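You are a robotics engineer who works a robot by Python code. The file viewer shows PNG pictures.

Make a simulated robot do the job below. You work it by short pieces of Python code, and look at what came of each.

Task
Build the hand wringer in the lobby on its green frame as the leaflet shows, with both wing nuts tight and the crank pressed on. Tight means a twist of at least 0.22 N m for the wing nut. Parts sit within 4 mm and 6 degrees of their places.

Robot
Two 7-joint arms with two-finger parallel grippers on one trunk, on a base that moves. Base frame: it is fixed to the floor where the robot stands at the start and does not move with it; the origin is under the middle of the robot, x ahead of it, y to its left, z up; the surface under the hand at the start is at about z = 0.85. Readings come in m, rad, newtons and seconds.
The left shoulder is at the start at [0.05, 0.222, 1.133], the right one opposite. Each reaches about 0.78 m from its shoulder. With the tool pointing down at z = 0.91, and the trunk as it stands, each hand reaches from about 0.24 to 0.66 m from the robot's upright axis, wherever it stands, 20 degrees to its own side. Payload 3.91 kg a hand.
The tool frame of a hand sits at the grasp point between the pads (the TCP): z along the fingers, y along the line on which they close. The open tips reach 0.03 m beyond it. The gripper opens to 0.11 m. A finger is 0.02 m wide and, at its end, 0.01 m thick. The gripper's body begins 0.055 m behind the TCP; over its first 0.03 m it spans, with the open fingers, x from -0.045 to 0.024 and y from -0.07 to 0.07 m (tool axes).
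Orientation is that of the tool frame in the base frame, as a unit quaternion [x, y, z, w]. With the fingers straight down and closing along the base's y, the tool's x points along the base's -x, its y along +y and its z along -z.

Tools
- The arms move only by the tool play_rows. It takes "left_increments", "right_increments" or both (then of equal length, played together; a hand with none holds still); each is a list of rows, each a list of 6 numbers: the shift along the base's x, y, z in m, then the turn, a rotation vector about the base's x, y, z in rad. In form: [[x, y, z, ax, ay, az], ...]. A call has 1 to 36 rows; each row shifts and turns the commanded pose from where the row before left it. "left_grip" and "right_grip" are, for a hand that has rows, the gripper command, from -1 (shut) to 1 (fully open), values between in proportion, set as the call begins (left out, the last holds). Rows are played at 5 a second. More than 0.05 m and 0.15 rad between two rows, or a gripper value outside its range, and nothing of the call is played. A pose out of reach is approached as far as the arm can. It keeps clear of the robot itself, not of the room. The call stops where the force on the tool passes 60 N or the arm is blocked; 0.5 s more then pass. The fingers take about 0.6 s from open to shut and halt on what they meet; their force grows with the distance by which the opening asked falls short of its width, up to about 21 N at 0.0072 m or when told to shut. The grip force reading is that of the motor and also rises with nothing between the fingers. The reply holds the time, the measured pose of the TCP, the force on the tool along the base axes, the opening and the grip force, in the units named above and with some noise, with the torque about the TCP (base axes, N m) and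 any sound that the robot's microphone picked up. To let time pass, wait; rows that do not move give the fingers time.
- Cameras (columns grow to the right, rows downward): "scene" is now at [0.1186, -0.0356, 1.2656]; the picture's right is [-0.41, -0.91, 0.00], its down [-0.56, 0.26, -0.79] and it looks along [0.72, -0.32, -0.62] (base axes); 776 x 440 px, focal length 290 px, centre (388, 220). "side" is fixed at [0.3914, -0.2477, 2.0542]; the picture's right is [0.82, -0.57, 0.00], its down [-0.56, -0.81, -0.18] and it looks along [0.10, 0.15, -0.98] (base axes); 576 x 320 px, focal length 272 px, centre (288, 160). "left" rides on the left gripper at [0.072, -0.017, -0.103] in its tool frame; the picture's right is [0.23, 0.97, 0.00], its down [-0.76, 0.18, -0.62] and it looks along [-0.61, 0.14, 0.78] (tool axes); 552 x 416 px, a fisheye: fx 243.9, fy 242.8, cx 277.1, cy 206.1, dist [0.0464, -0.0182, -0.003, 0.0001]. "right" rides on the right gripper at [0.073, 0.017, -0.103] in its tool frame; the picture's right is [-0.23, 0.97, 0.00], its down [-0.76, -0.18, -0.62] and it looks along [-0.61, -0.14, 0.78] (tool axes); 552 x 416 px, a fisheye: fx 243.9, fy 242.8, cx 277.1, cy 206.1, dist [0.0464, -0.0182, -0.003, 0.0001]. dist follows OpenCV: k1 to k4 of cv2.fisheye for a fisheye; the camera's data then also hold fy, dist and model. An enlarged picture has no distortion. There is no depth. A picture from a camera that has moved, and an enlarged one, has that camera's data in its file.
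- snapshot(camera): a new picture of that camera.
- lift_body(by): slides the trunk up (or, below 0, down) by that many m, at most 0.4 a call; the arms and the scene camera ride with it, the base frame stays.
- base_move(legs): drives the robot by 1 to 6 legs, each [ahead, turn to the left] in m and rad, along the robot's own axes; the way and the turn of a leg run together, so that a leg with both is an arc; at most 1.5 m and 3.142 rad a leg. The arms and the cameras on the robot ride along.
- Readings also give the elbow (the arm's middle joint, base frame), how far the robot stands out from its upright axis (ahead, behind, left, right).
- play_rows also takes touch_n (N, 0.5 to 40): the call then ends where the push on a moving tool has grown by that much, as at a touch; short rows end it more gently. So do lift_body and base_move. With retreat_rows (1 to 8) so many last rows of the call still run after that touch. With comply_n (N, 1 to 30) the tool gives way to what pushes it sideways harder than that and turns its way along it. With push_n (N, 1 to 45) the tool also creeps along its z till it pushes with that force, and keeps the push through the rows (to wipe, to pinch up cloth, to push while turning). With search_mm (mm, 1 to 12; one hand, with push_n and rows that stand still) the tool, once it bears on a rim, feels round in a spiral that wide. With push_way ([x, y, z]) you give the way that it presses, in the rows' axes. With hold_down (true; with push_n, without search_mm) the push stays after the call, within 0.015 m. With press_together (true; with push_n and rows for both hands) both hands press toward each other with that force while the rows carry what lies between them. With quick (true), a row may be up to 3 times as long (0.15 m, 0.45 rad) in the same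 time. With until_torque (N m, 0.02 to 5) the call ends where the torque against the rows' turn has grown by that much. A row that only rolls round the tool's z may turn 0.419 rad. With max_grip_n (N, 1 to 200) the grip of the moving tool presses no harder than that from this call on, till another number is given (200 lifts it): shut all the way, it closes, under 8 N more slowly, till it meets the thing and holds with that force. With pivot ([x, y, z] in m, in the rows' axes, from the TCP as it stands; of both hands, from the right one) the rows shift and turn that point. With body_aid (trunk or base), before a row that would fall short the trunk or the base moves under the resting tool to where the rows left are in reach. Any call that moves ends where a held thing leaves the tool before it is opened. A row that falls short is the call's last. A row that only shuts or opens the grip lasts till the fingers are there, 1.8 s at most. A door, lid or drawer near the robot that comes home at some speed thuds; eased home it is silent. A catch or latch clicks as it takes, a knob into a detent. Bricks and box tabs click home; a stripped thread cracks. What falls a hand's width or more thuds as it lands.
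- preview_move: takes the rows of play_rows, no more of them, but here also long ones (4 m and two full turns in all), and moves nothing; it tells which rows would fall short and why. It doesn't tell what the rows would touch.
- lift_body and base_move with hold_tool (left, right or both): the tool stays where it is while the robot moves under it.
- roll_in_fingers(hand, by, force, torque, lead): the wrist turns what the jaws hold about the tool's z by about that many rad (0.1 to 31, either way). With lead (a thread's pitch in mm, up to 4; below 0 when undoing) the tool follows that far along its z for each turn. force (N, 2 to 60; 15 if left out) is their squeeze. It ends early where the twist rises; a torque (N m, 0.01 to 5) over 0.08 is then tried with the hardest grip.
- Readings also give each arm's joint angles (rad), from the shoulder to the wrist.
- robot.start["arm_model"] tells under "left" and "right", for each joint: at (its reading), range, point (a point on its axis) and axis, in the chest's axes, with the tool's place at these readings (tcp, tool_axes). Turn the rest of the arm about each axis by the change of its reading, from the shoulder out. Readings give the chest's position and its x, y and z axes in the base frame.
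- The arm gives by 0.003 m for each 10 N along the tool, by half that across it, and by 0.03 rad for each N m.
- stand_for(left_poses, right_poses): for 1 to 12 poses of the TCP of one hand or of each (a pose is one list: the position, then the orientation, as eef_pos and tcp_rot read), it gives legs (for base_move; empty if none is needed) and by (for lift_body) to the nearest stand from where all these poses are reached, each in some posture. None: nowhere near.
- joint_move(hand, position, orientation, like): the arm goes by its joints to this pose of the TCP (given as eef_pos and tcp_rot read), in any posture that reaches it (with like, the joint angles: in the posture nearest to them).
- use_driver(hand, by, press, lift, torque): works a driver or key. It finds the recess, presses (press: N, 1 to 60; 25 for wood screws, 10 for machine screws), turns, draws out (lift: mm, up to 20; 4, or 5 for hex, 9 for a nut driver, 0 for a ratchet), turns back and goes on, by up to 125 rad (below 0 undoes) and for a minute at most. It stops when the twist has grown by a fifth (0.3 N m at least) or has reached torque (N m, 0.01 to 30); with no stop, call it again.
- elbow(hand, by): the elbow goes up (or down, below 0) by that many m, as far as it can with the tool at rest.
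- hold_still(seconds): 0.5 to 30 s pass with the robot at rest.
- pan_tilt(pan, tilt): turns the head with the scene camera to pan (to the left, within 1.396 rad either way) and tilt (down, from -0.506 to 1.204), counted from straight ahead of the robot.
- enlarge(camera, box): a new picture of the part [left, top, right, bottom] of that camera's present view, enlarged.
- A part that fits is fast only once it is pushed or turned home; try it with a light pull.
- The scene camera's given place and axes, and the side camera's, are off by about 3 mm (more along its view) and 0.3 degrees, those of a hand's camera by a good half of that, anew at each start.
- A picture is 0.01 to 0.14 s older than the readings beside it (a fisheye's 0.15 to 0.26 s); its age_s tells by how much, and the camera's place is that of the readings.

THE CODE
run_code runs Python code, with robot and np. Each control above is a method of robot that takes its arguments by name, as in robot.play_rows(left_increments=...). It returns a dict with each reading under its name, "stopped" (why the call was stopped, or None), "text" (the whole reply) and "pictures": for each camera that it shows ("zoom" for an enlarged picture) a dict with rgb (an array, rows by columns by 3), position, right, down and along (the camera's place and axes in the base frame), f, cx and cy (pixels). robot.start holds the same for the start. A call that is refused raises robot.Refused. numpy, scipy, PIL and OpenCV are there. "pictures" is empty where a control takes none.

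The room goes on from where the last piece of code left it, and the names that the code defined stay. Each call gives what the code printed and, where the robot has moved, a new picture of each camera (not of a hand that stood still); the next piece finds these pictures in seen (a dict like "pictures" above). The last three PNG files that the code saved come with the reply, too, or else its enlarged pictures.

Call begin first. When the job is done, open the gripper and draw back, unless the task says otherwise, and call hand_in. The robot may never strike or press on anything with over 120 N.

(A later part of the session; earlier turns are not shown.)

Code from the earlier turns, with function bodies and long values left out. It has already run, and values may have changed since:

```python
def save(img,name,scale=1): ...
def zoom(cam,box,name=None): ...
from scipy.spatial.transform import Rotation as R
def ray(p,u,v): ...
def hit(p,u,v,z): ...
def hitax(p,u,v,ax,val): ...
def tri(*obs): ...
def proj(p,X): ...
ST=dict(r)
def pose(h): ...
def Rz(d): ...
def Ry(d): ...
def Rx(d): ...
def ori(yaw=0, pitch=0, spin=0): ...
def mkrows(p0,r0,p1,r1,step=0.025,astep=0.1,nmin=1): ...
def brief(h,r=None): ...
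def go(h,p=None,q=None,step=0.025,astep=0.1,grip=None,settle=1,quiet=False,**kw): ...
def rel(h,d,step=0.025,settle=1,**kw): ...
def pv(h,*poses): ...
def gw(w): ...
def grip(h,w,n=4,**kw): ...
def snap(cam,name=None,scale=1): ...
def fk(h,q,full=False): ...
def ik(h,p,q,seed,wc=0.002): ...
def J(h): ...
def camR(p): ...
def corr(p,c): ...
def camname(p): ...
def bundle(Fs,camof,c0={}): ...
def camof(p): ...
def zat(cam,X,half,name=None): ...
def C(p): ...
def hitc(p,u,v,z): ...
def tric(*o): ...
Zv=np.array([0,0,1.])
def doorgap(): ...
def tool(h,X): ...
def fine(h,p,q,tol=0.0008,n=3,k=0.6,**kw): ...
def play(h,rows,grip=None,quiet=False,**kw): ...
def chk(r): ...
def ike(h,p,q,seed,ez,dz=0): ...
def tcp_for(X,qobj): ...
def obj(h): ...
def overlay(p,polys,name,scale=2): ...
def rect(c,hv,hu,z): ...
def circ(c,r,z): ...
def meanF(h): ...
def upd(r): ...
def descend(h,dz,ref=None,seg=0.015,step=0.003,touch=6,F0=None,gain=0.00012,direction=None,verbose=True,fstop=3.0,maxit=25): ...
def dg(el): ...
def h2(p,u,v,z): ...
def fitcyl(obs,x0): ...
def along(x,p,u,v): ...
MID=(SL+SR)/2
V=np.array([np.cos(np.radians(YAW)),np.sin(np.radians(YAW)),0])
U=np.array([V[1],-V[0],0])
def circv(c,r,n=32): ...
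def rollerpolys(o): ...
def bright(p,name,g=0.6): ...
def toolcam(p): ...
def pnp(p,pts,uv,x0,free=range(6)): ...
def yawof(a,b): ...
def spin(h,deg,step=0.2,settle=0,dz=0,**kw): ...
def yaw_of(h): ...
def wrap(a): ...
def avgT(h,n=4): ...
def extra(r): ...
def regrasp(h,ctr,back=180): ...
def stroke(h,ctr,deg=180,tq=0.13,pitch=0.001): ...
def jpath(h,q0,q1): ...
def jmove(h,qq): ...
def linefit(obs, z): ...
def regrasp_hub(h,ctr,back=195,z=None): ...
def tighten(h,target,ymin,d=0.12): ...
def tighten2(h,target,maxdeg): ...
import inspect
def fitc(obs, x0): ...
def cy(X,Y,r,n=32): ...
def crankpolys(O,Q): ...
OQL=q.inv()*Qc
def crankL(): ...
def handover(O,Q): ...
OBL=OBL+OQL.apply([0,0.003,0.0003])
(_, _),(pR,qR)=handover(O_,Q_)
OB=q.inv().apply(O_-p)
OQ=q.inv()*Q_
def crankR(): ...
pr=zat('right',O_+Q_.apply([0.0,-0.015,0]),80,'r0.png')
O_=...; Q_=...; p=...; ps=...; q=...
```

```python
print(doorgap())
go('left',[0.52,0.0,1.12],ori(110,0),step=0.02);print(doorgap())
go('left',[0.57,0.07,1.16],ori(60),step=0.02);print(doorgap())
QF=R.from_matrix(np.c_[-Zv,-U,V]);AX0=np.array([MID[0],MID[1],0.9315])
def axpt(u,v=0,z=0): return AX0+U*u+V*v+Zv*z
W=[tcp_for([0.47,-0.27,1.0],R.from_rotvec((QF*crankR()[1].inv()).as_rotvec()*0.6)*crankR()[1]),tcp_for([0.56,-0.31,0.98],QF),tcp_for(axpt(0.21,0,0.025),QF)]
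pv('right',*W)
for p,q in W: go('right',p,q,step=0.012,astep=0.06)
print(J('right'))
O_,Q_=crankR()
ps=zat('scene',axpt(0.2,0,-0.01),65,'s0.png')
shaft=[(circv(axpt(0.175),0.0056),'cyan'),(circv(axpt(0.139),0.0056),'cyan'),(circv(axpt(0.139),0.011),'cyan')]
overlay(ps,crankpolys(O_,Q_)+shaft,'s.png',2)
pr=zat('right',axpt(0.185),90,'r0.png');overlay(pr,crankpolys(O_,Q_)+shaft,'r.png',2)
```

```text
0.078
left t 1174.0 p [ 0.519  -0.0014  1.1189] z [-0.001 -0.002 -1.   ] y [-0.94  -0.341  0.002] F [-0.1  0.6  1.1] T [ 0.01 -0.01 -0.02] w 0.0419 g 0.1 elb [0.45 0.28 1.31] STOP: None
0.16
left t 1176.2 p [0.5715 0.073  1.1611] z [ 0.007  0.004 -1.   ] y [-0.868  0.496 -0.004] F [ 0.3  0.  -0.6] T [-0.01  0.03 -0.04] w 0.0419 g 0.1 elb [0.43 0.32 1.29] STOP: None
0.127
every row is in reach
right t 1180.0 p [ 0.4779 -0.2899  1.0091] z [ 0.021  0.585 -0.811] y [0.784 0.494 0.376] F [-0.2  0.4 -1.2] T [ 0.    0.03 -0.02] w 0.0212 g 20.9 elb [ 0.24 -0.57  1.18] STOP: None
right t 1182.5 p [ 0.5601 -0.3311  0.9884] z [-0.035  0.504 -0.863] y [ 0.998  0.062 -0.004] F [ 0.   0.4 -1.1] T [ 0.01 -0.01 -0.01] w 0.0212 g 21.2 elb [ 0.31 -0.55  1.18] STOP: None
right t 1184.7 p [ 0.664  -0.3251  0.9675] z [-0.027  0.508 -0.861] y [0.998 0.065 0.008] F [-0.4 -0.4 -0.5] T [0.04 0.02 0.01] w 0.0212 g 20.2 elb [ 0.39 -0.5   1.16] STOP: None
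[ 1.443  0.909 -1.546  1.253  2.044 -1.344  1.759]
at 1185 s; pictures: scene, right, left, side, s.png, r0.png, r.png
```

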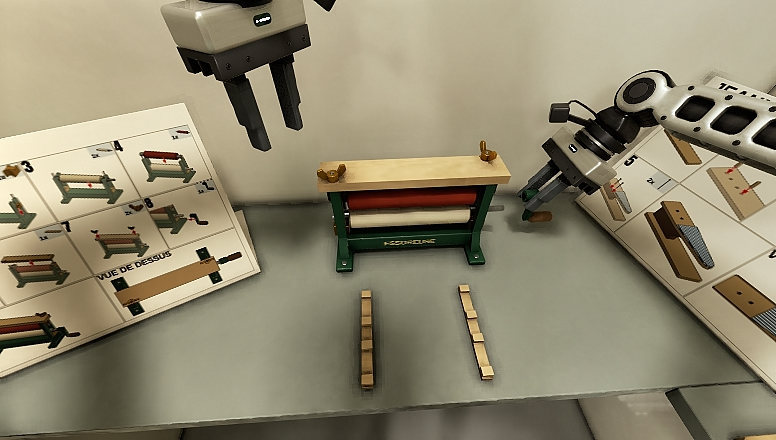

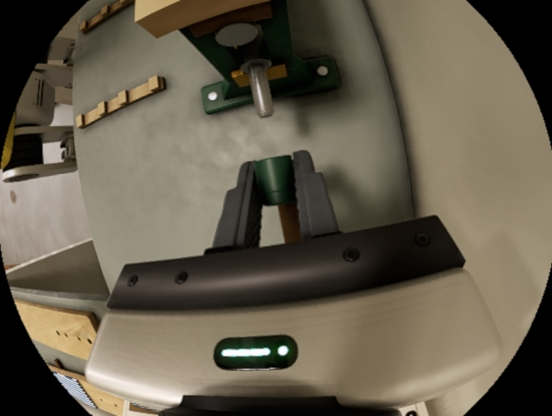

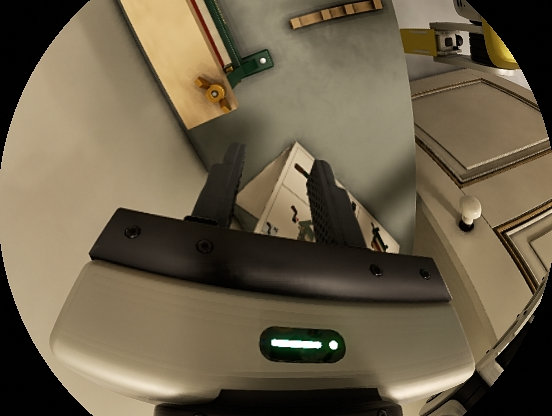

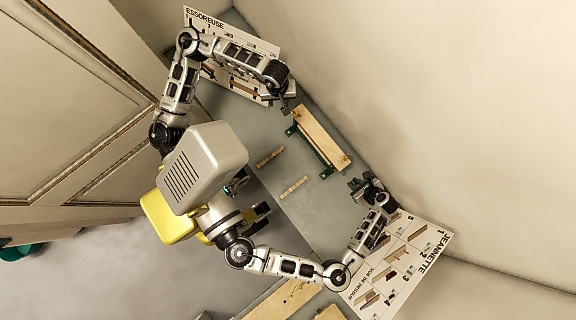

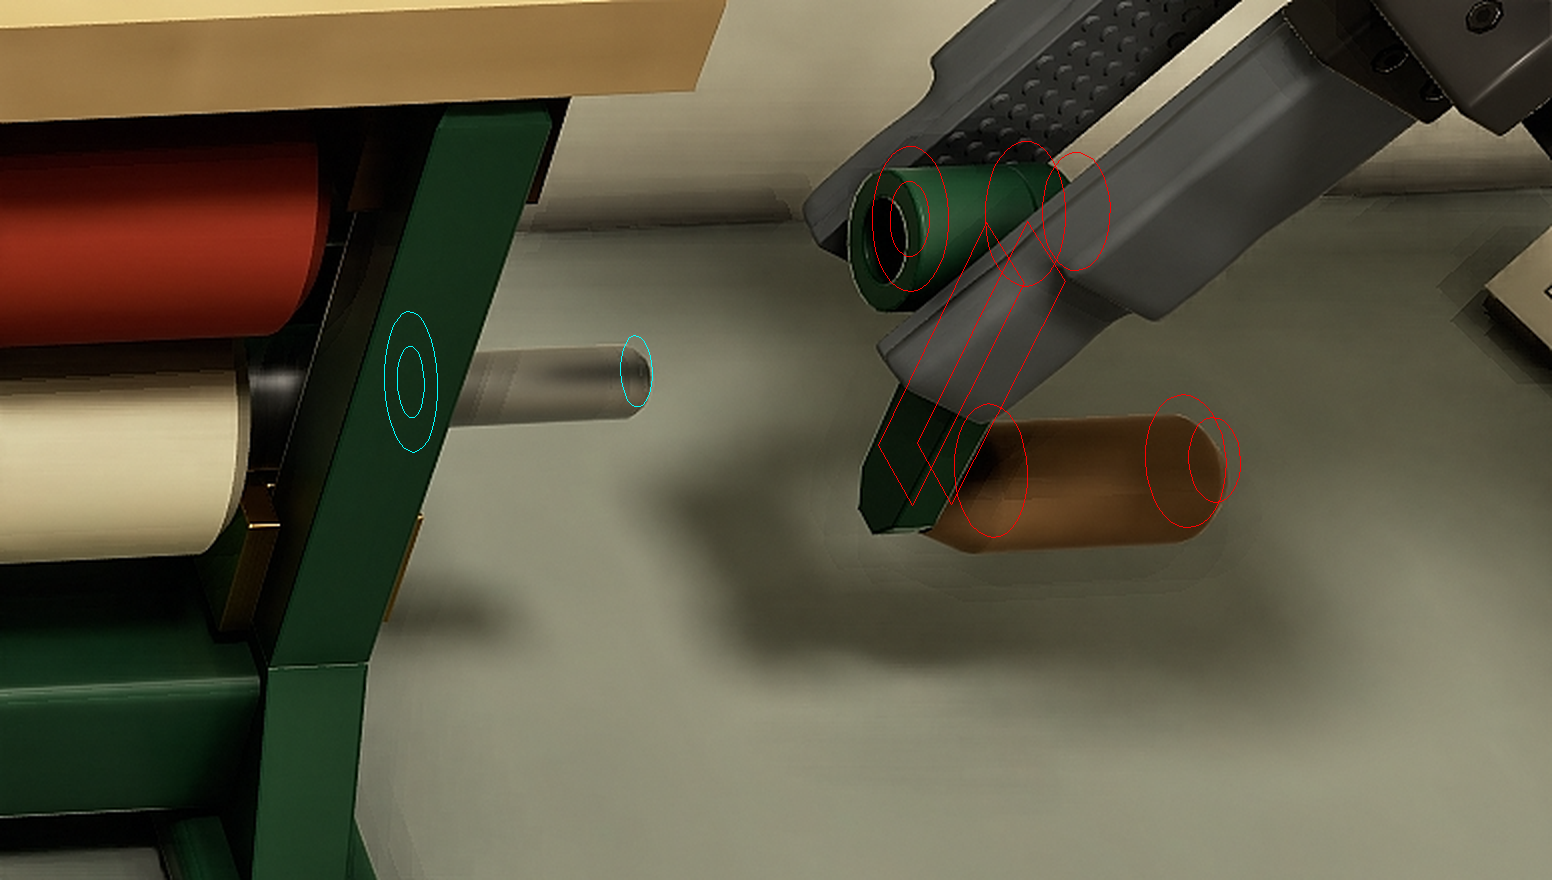

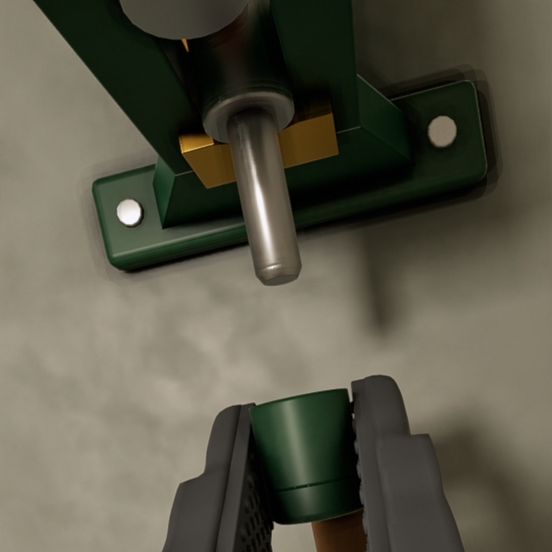

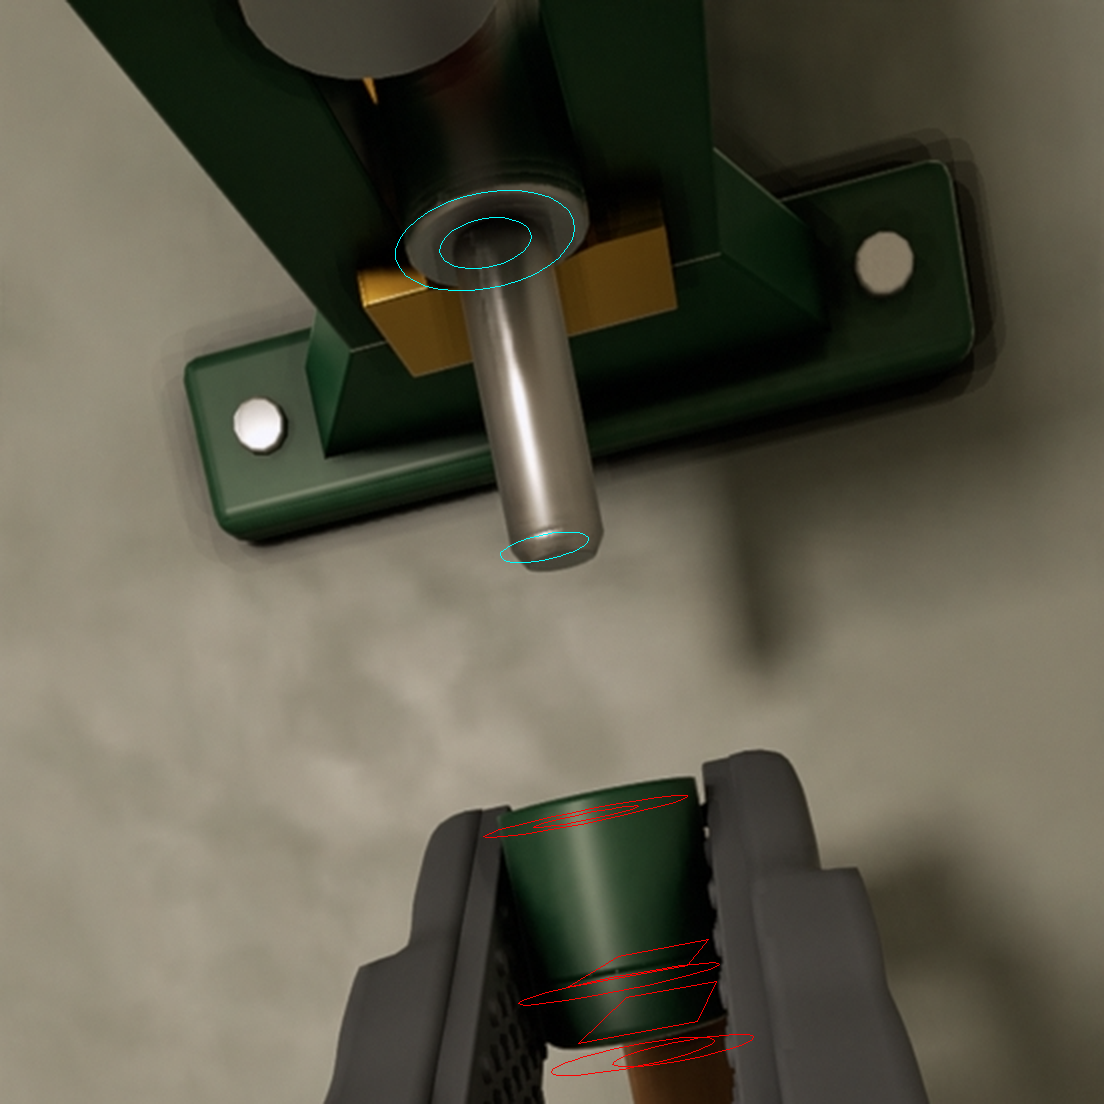

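```python
go('right',*tcp_for(axpt(0.20,0,0.002),QF),step=0.005,settle=3,touch_n=4)
fine('right',*tcp_for(axpt(0.185,0,0.002),QF),touch_n=4)
def uvz(X): d=np.array(X)-AX0;return np.array([d@U,d@V,d[2]])
def look():
    global ps,pr
    O_,Q_=crankR();print('O uvz',uvz(O_),'rot',np.degrees((Q_*QF.inv()).as_rotvec()))
    ps=zat('scene',axpt(0.19,0,-0.012),45,'s0.png')
    pr=zat('right',axpt(0.175),55,'r0.png')
    save(ps['rgb'],'s.png',2);save(pr['rgb'],'r.png',2)
look()
```

```text
right t 1186.7 p [ 0.6603 -0.3133  0.9407] z [-0.037  0.508 -0.861] y [ 0.998  0.067 -0.004] F [ 0.1  1.1 -0.9] T [ 0.    0.04 -0.02] w 0.0212 g 21.0 elb [ 0.39 -0.5   1.15] STOP: None
right t 1190.2 p [ 0.6591 -0.3002  0.941 ] z [-0.031  0.504 -0.863] y [0.998 0.066 0.003] F [ 1.   0.1 -1.4] T [0.03 0.   0.  ] w 0.0212 g 20.6 elb [ 0.4  -0.49  1.15] STOP: None
O uvz [ 0.1851 -0.0012  0.001 ] rot [-0.0443 -0.2148  0.1866]
at 1190 s; pictures: scene, right, side, r0.png, s.png, r.png
```

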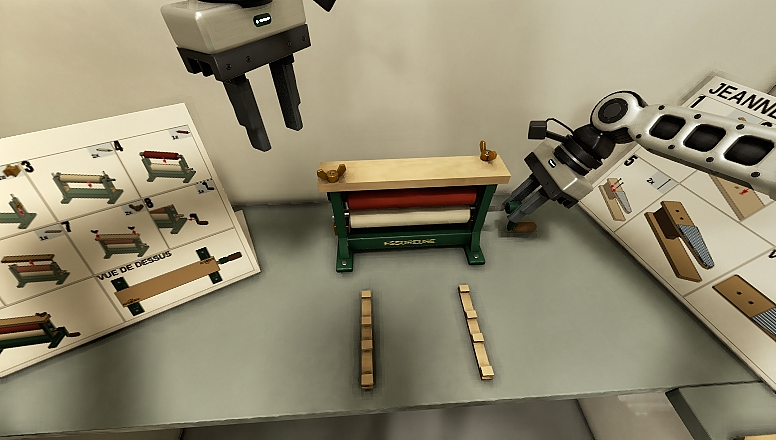

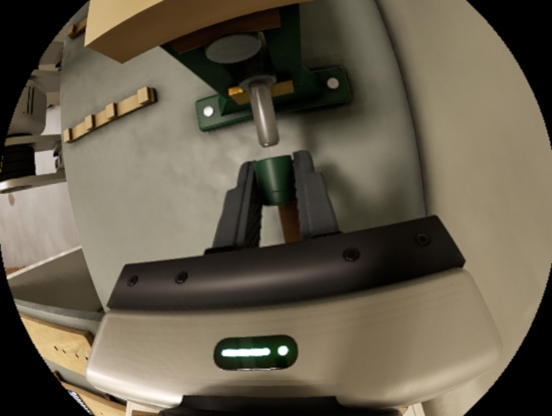

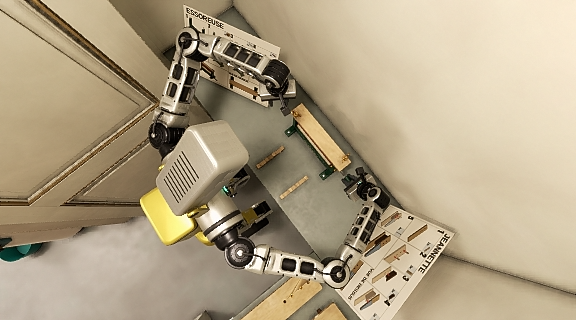

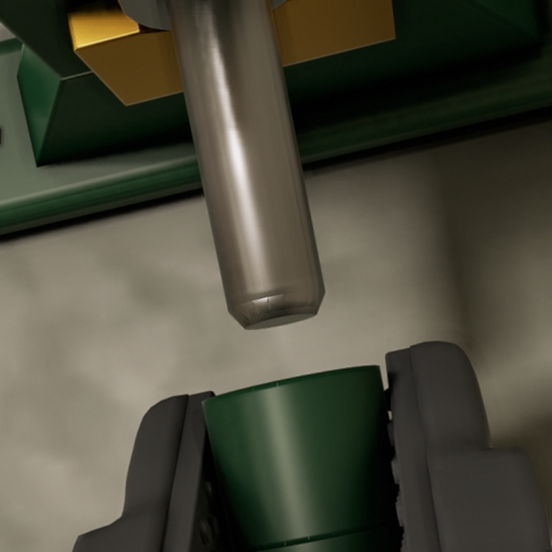

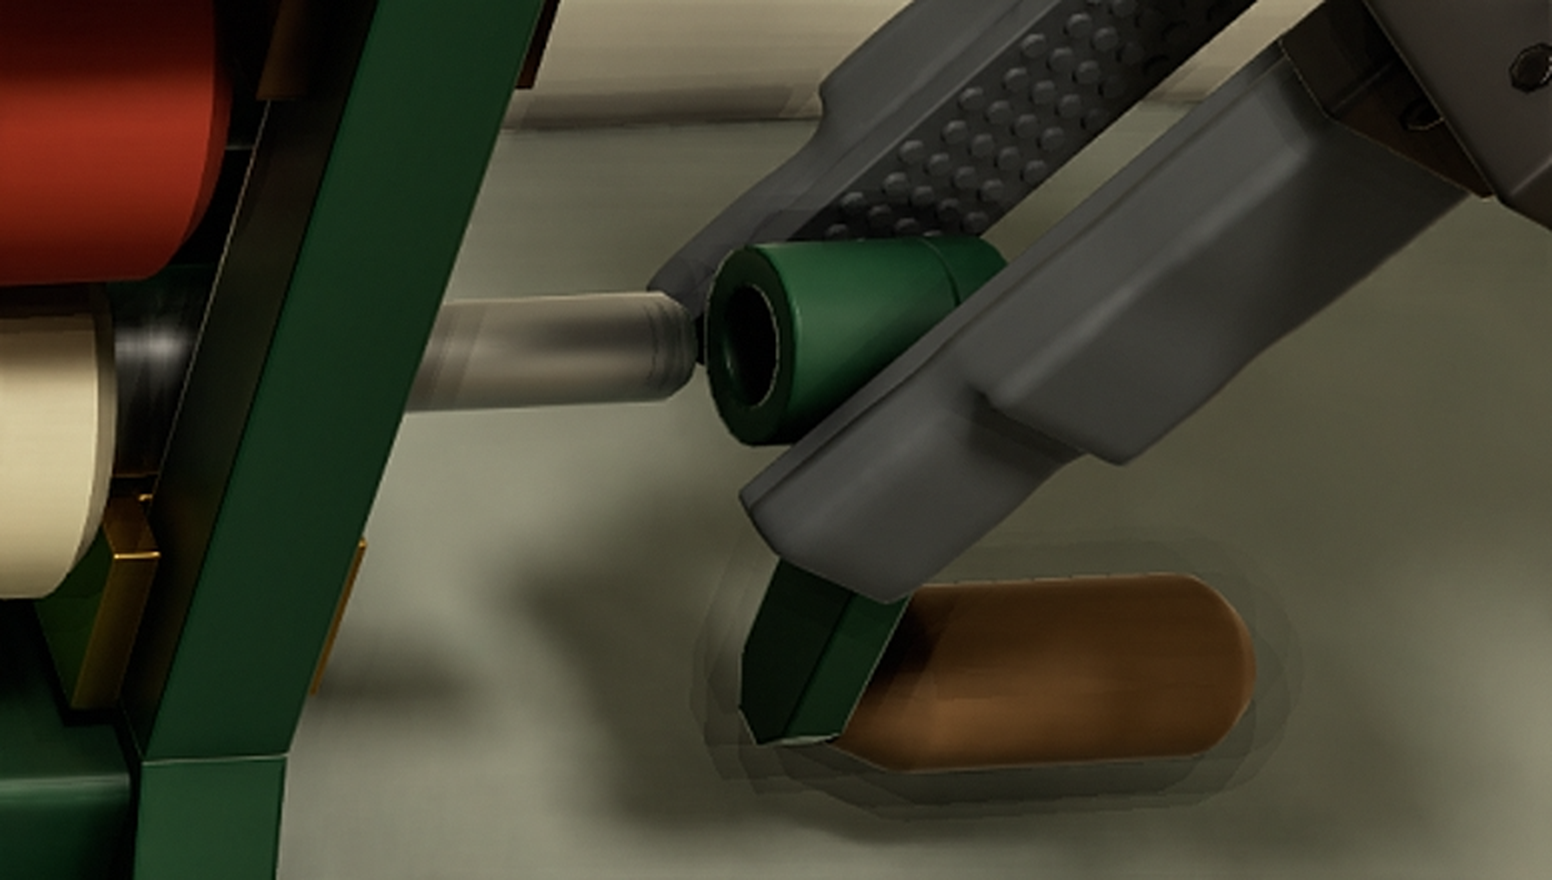

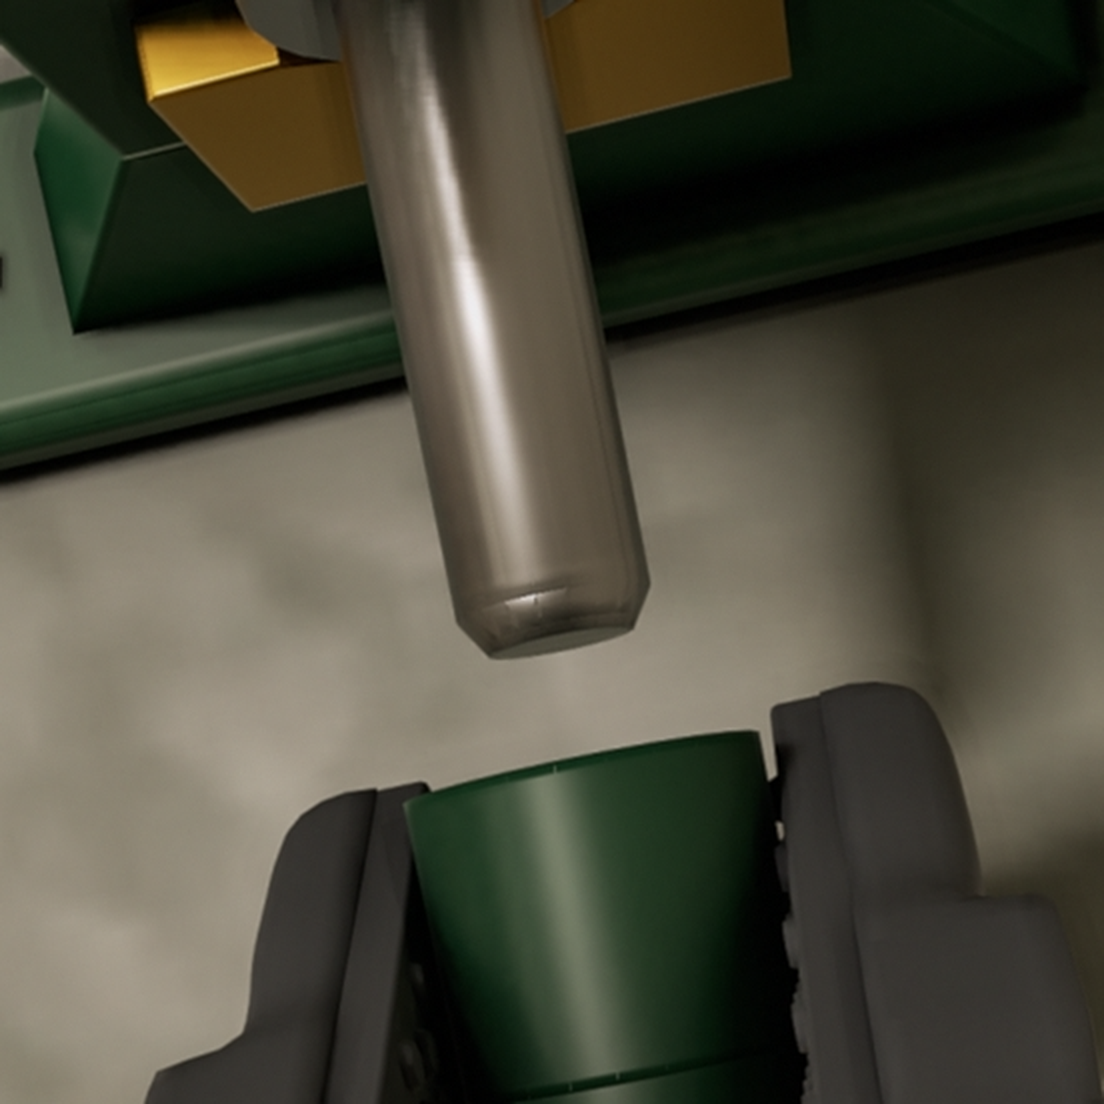

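```python
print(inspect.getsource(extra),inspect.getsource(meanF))
T0c,F0c=avgT('right',8);print(T0c,F0c)
pref=pose('right')[0].copy()
s=descend('right',0.018,ref=pref,seg=0.006,step=0.002,touch=5,F0=F0c,direction=-U)
print('stopped',s,'travel',(pose('right')[0]-pref)@(-U))
look()
```

```text
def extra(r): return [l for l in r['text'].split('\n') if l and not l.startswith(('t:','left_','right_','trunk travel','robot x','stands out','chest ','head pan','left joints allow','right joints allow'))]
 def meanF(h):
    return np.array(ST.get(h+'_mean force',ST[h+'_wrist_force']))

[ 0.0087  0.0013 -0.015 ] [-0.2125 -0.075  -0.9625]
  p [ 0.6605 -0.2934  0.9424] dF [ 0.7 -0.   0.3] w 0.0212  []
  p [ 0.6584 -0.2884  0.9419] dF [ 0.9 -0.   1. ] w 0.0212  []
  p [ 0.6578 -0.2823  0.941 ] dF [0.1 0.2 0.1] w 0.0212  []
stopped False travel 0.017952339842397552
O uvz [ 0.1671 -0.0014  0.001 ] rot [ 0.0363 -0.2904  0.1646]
at 1198 s; pictures: scene, right, side, r0.png, s.png, r.png
```

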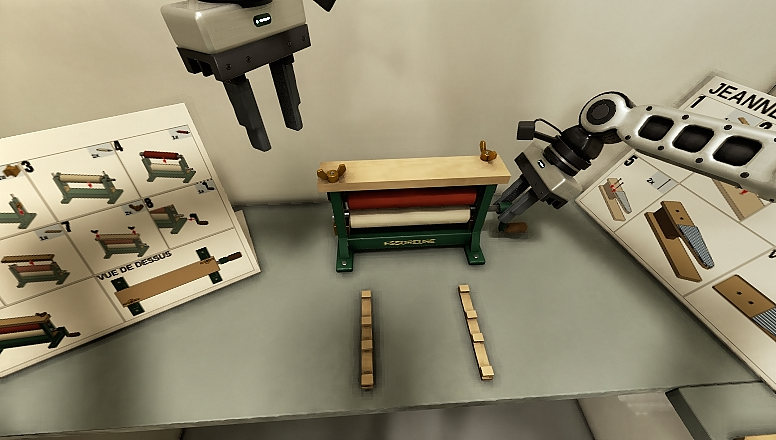

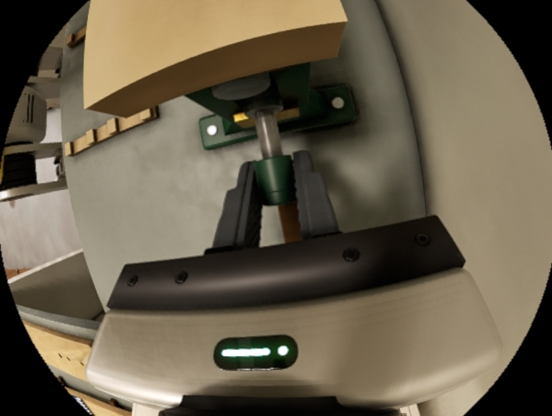

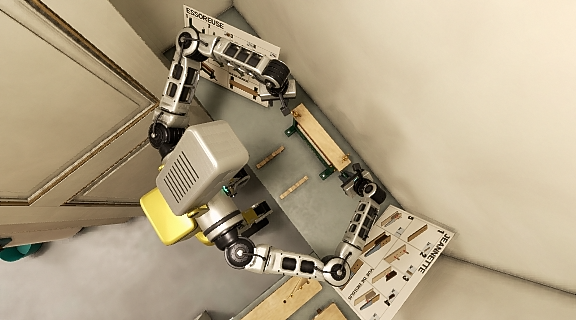

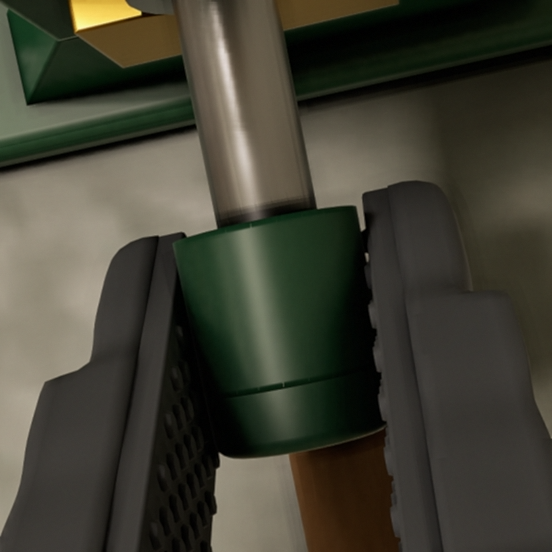

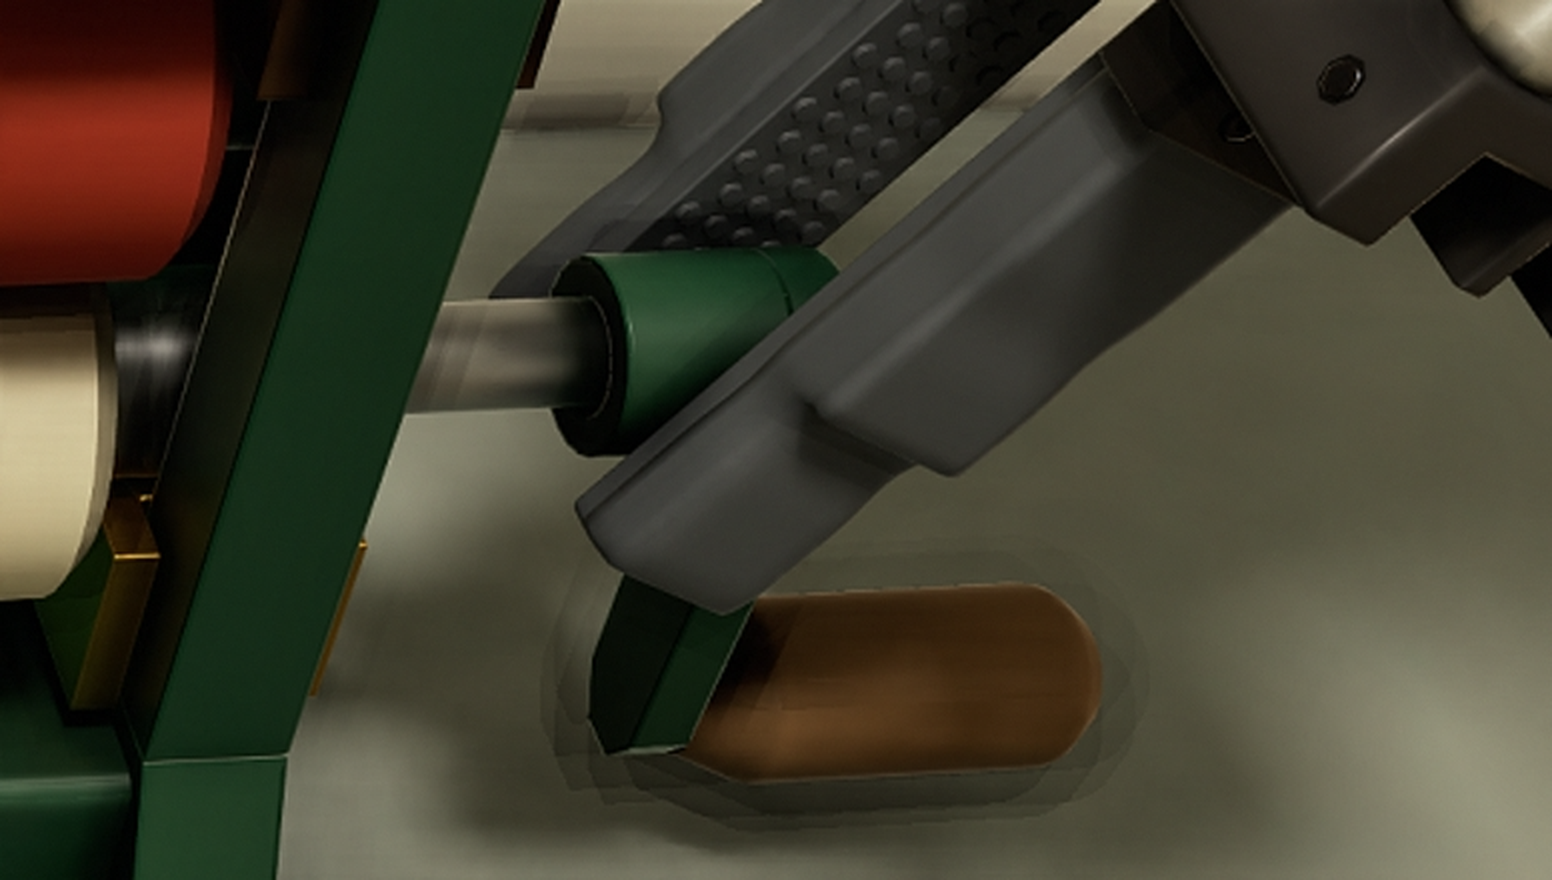

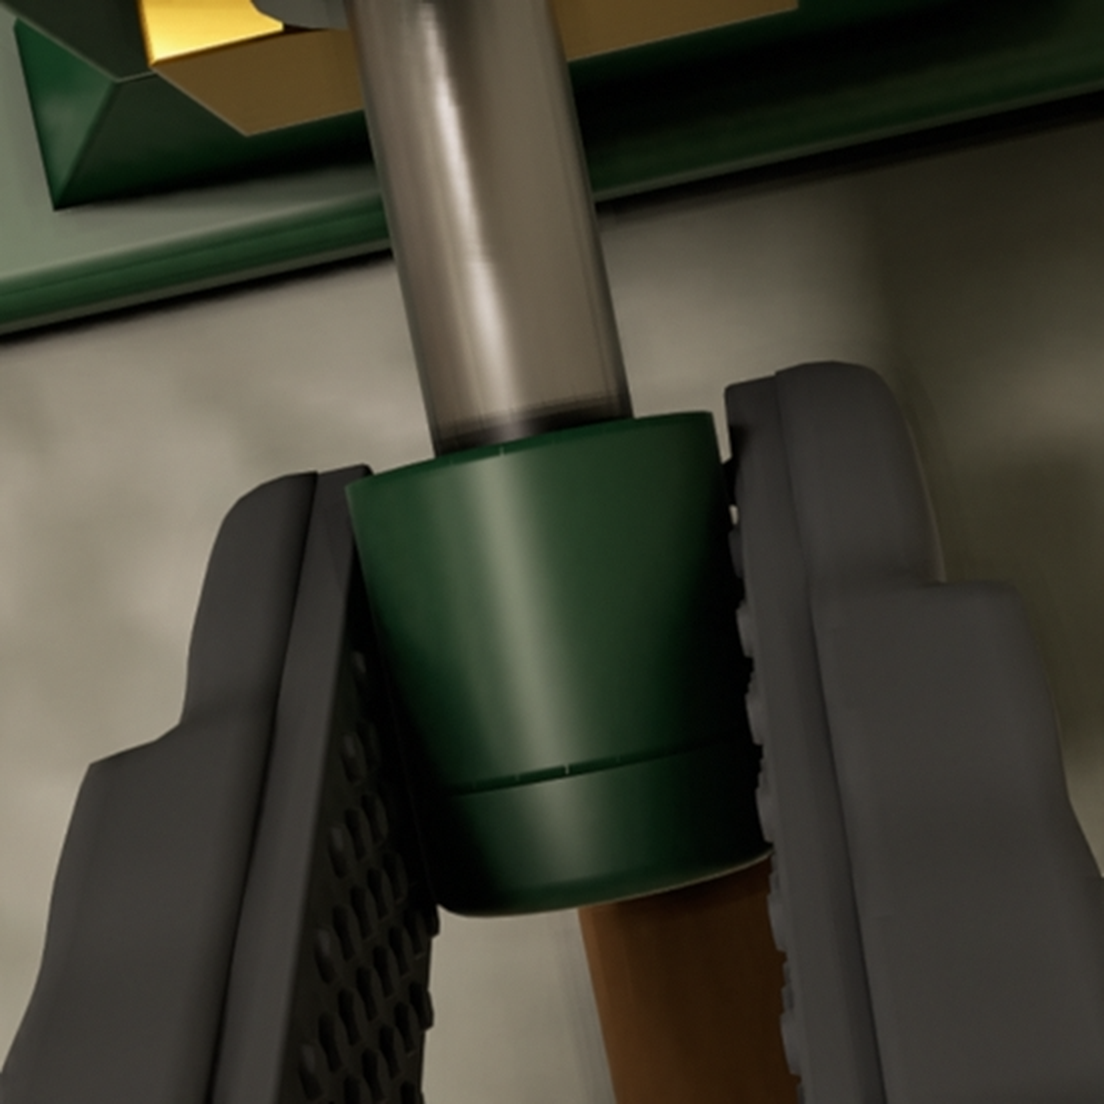

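```python
pref2=pose('right')[0].copy()
r=play('right',[list(map(float,np.r_[-U*0.001,0,0,0]))]*14+[[0]*6]*2,touch_n=8)
print(r['text'])
print('travel',(pose('right')[0]-pref)@(-U))
look()
```

```text
right t 1201.2 p [ 0.658  -0.2743  0.9421] z [-0.025  0.503 -0.864] y [0.998 0.06  0.006] F [-0.7 -1.3 -0.1] T [ 0.01 -0.02  0.04] w 0.0212 g 20.8 elb [ 0.4  -0.49  1.15] STOP: stopped in row 14 (right hand): the force on the tool changed by as much as was asked; the commanded pose now lies on the row's line, as far along as the tool got
    heard: snap
t: 1201.2
left_eef_pos: [0.5712, 0.0727, 1.1611]
left_tcp_rot: [-0.502, 0.865, 0.0, 0.004]
left_wrist_force: [-0.4, 0.8, 0.1]
left_wrist_torque: [-0.01, -0.01, -0.03]
left_gripper_width: 0.0419
left_gripper_force: 0.1
left_joint angles: [2.002, 0.593, -1.583, 1.686, -1.194, 1.752, -0.962]
left_elbow: [0.4357, 0.3169, 1.2915]
right_eef_pos: [0.658, -0.2743, 0.9421]
right_tcp_rot: [0.661, 0.703, 0.181, -0.188]
right_wrist_force: [-0.7, -1.3, -0.1]
right_wrist_torque: [0.01, -0.02, 0.04]
right_gripper_width: 0.0212
right_gripper_force: 20.8
right_joint angles: [1.389, 0.859, -1.546, 1.353, 1.981, -1.232, 1.883]
right_elbow: [0.4017, -0.4887, 1.1457]
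right joints allow a turn about the tool's z of: [1.222, -4.887]
trunk travel left (down, up): [-0.426, 0.057]
robot x, y, heading: [0.147, -0.0534, -0.006]
stands out: [0.571, 0.293, 0.432, 0.495]
chest position: [0.1473, -0.0535, 1.184]
chest axes: [[1.0, -0.003, 0.0], [0.003, 1.0, 0.0002], [0.0, -0.0002, 1.0]]
head pan, tilt: [0.0, 0.799]
heard: snap
stopped in row 14 (right hand): the force on the tool changed by as much as was asked; the commanded pose now lies on the row's line, as far along as the tool got
travel 0.02592460507950509
O uvz [ 0.1591 -0.0005  0.002 ] rot [-0.1178 -0.3669 -0.1891]
at 1201 s; pictures: scene, right, side, r0.png, s.png, r.png
```

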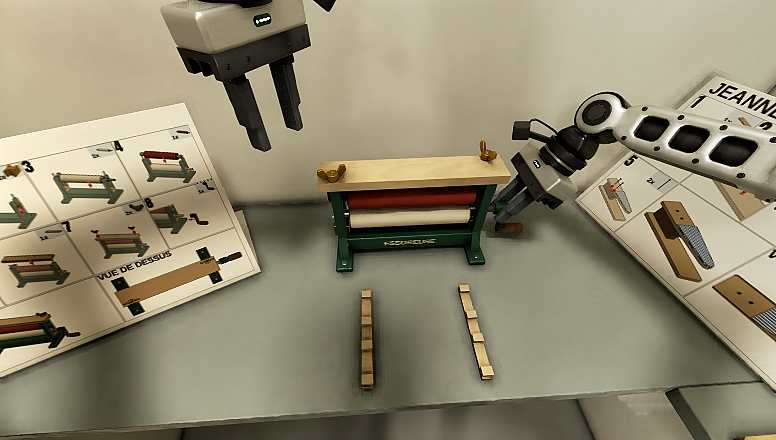

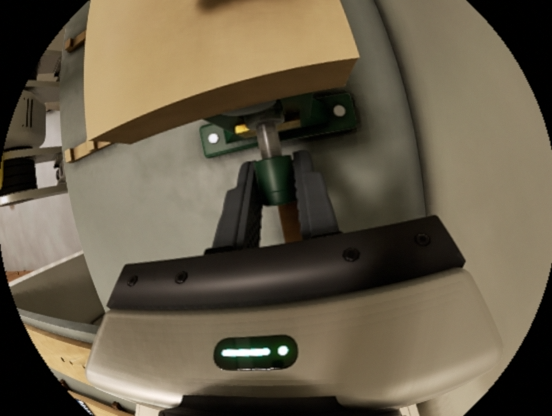

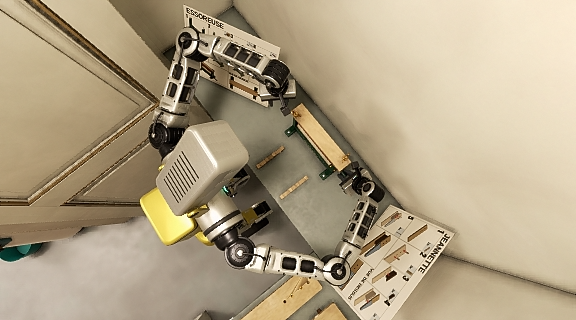

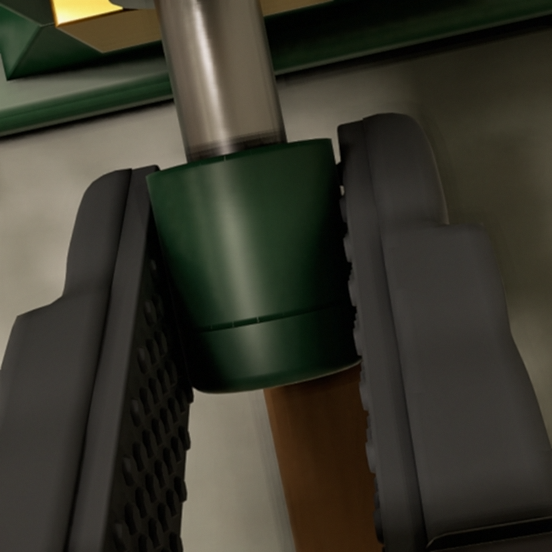

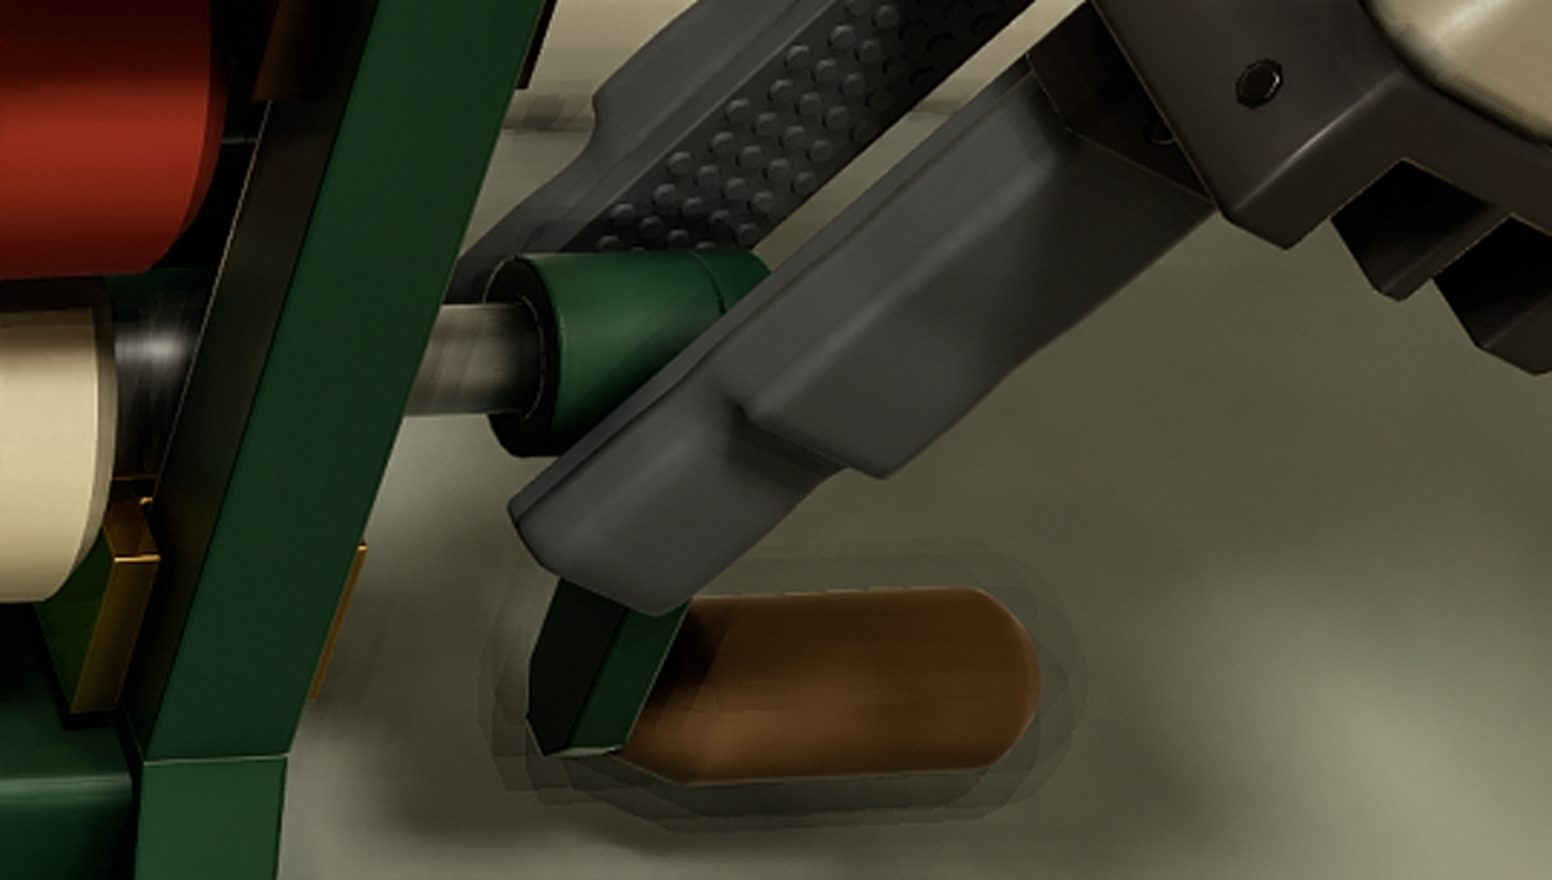

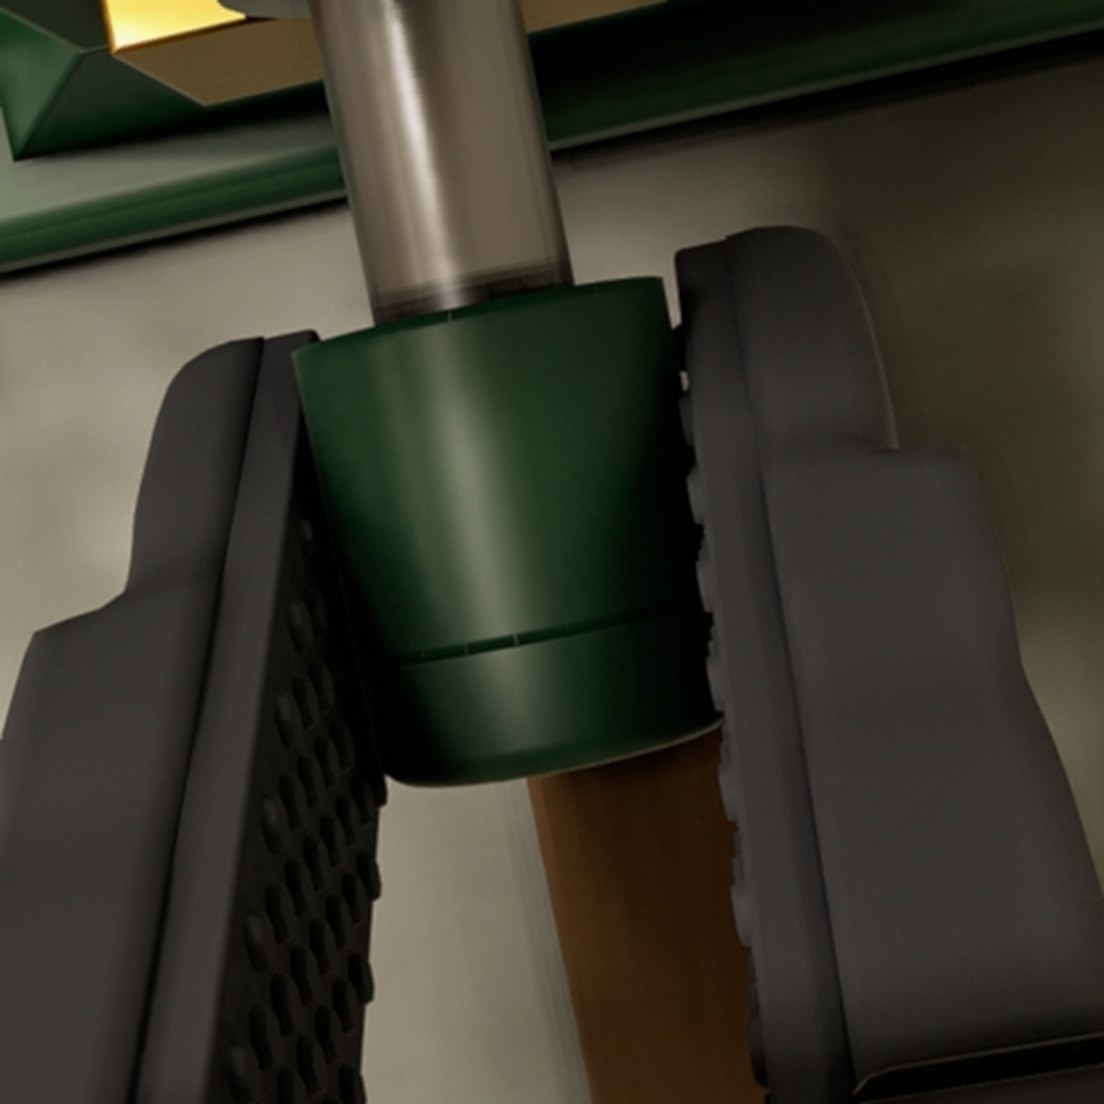

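```python
p1=pose('right')[0].copy()
r=play('right',[list(map(float,np.r_[-U*0.0007,0,0,0]))]*10+[[0]*6]*2,touch_n=14)
play('right',[[0]*6]*3)
print('after push',(pose('right')[0]-p1)@(-U))
psA=zat('scene',axpt(0.16,0,0.0),45,'sA.png')
r=play('right',[list(map(float,np.r_[U*0.0006,0,0,0]))]*10+[[0]*6]*2,touch_n=4)
play('right',[[0]*6]*3)
print('after pull',(pose('right')[0]-p1)@(-U))
psB=zat('scene',axpt(0.16,0,0.0),45,'sB.png')
pr=zat('right',axpt(0.16),55,'r0.png')
```

```text
right t 1203.7 p [ 0.6575 -0.2723  0.9421] z [-0.026  0.499 -0.866] y [0.998 0.06  0.004] F [ -1.1 -11.3   0.3] T [-0.02 -0.02  0.09] w 0.0212 g 21.0 elb [ 0.4  -0.49  1.15] STOP: None
right t 1204.4 p [ 0.6575 -0.2722  0.9421] z [-0.026  0.499 -0.866] y [0.998 0.06  0.004] F [ -0.6 -11.7   0.6] T [-0.01 -0.01  0.09] w 0.0212 g 20.3 elb [ 0.4  -0.49  1.15] STOP: None
after push 0.00212693017783361
right t 1207.0 p [ 0.6575 -0.2721  0.942 ] z [-0.022  0.501 -0.865] y [0.998 0.058 0.008] F [-0.2  0.3 -2.2] T [-0.1  -0.04 -0.07] w 0.0212 g 21.3 elb [ 0.4  -0.49  1.14] STOP: None
right t 1207.7 p [ 0.6575 -0.2721  0.9421] z [-0.022  0.501 -0.865] y [0.998 0.058 0.008] F [-1.4  0.9 -3.2] T [-0.11 -0.02 -0.07] w 0.0212 g 21.5 elb [ 0.4  -0.49  1.14] STOP: None
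after pull 0.002226738292180216
at 1208 s; pictures: scene, side, sA.png, sB.png, r0.png
```

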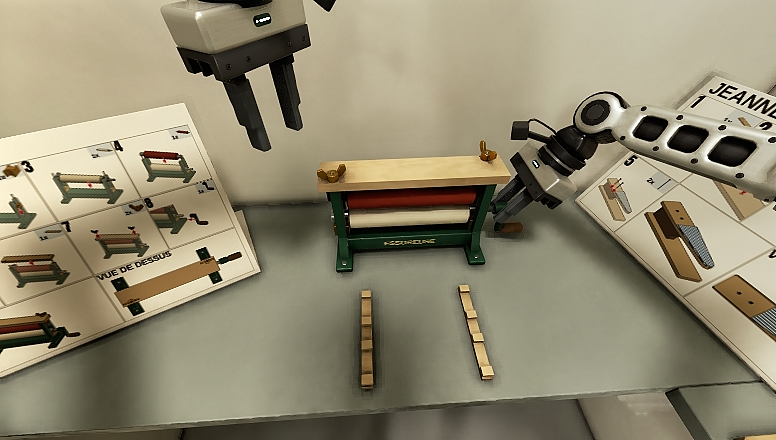

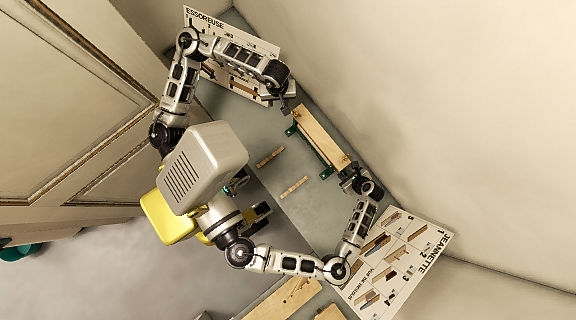

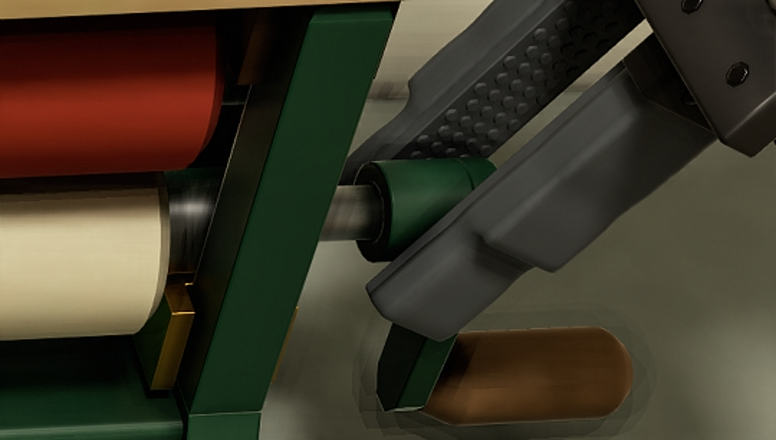

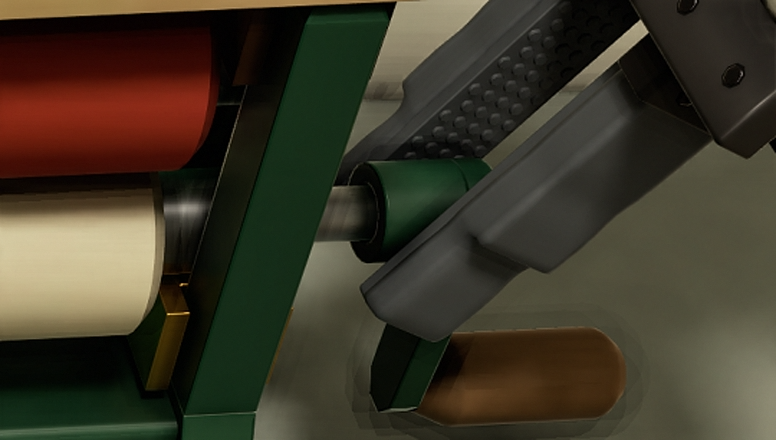

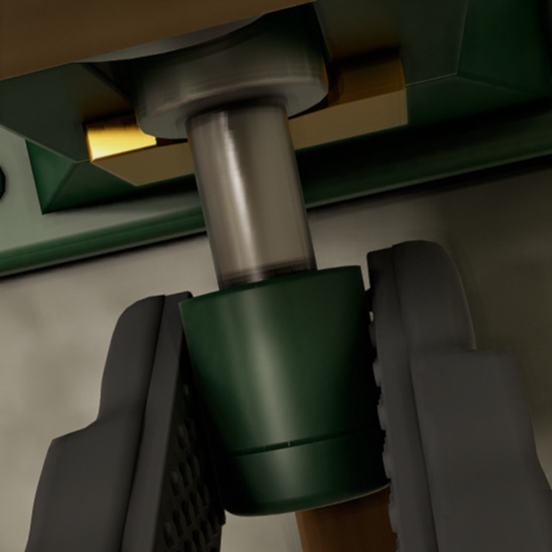

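```python
p2=pose('right')[0].copy()
for i in range(3):
    r=play('right',[list(map(float,np.r_[U*0.0005,0,0,0]))]*3+[[0]*6]*4,quiet=True)
    F=meanF('right')-F0c
    print('moved out',round((pose('right')[0]-p2)@U,4),'pull N',round(-F@U,1),F.round(1),extra(r))
    if -F@U>4.5 or (pose('right')[0]-p2)@U>0.003: break
psC=zat('scene',axpt(0.16,0,0.0),45,'sC.png')
pr=zat('right',axpt(0.16),55,'r1.png')
```

```text
moved out 0.0001 pull N 4.0 [-0.7  4.  -0.5] []
moved out 0.0002 pull N 5.3 [-0.4  5.3 -0.8] []
at 1211 s; pictures: scene, side, sC.png, r1.png
```

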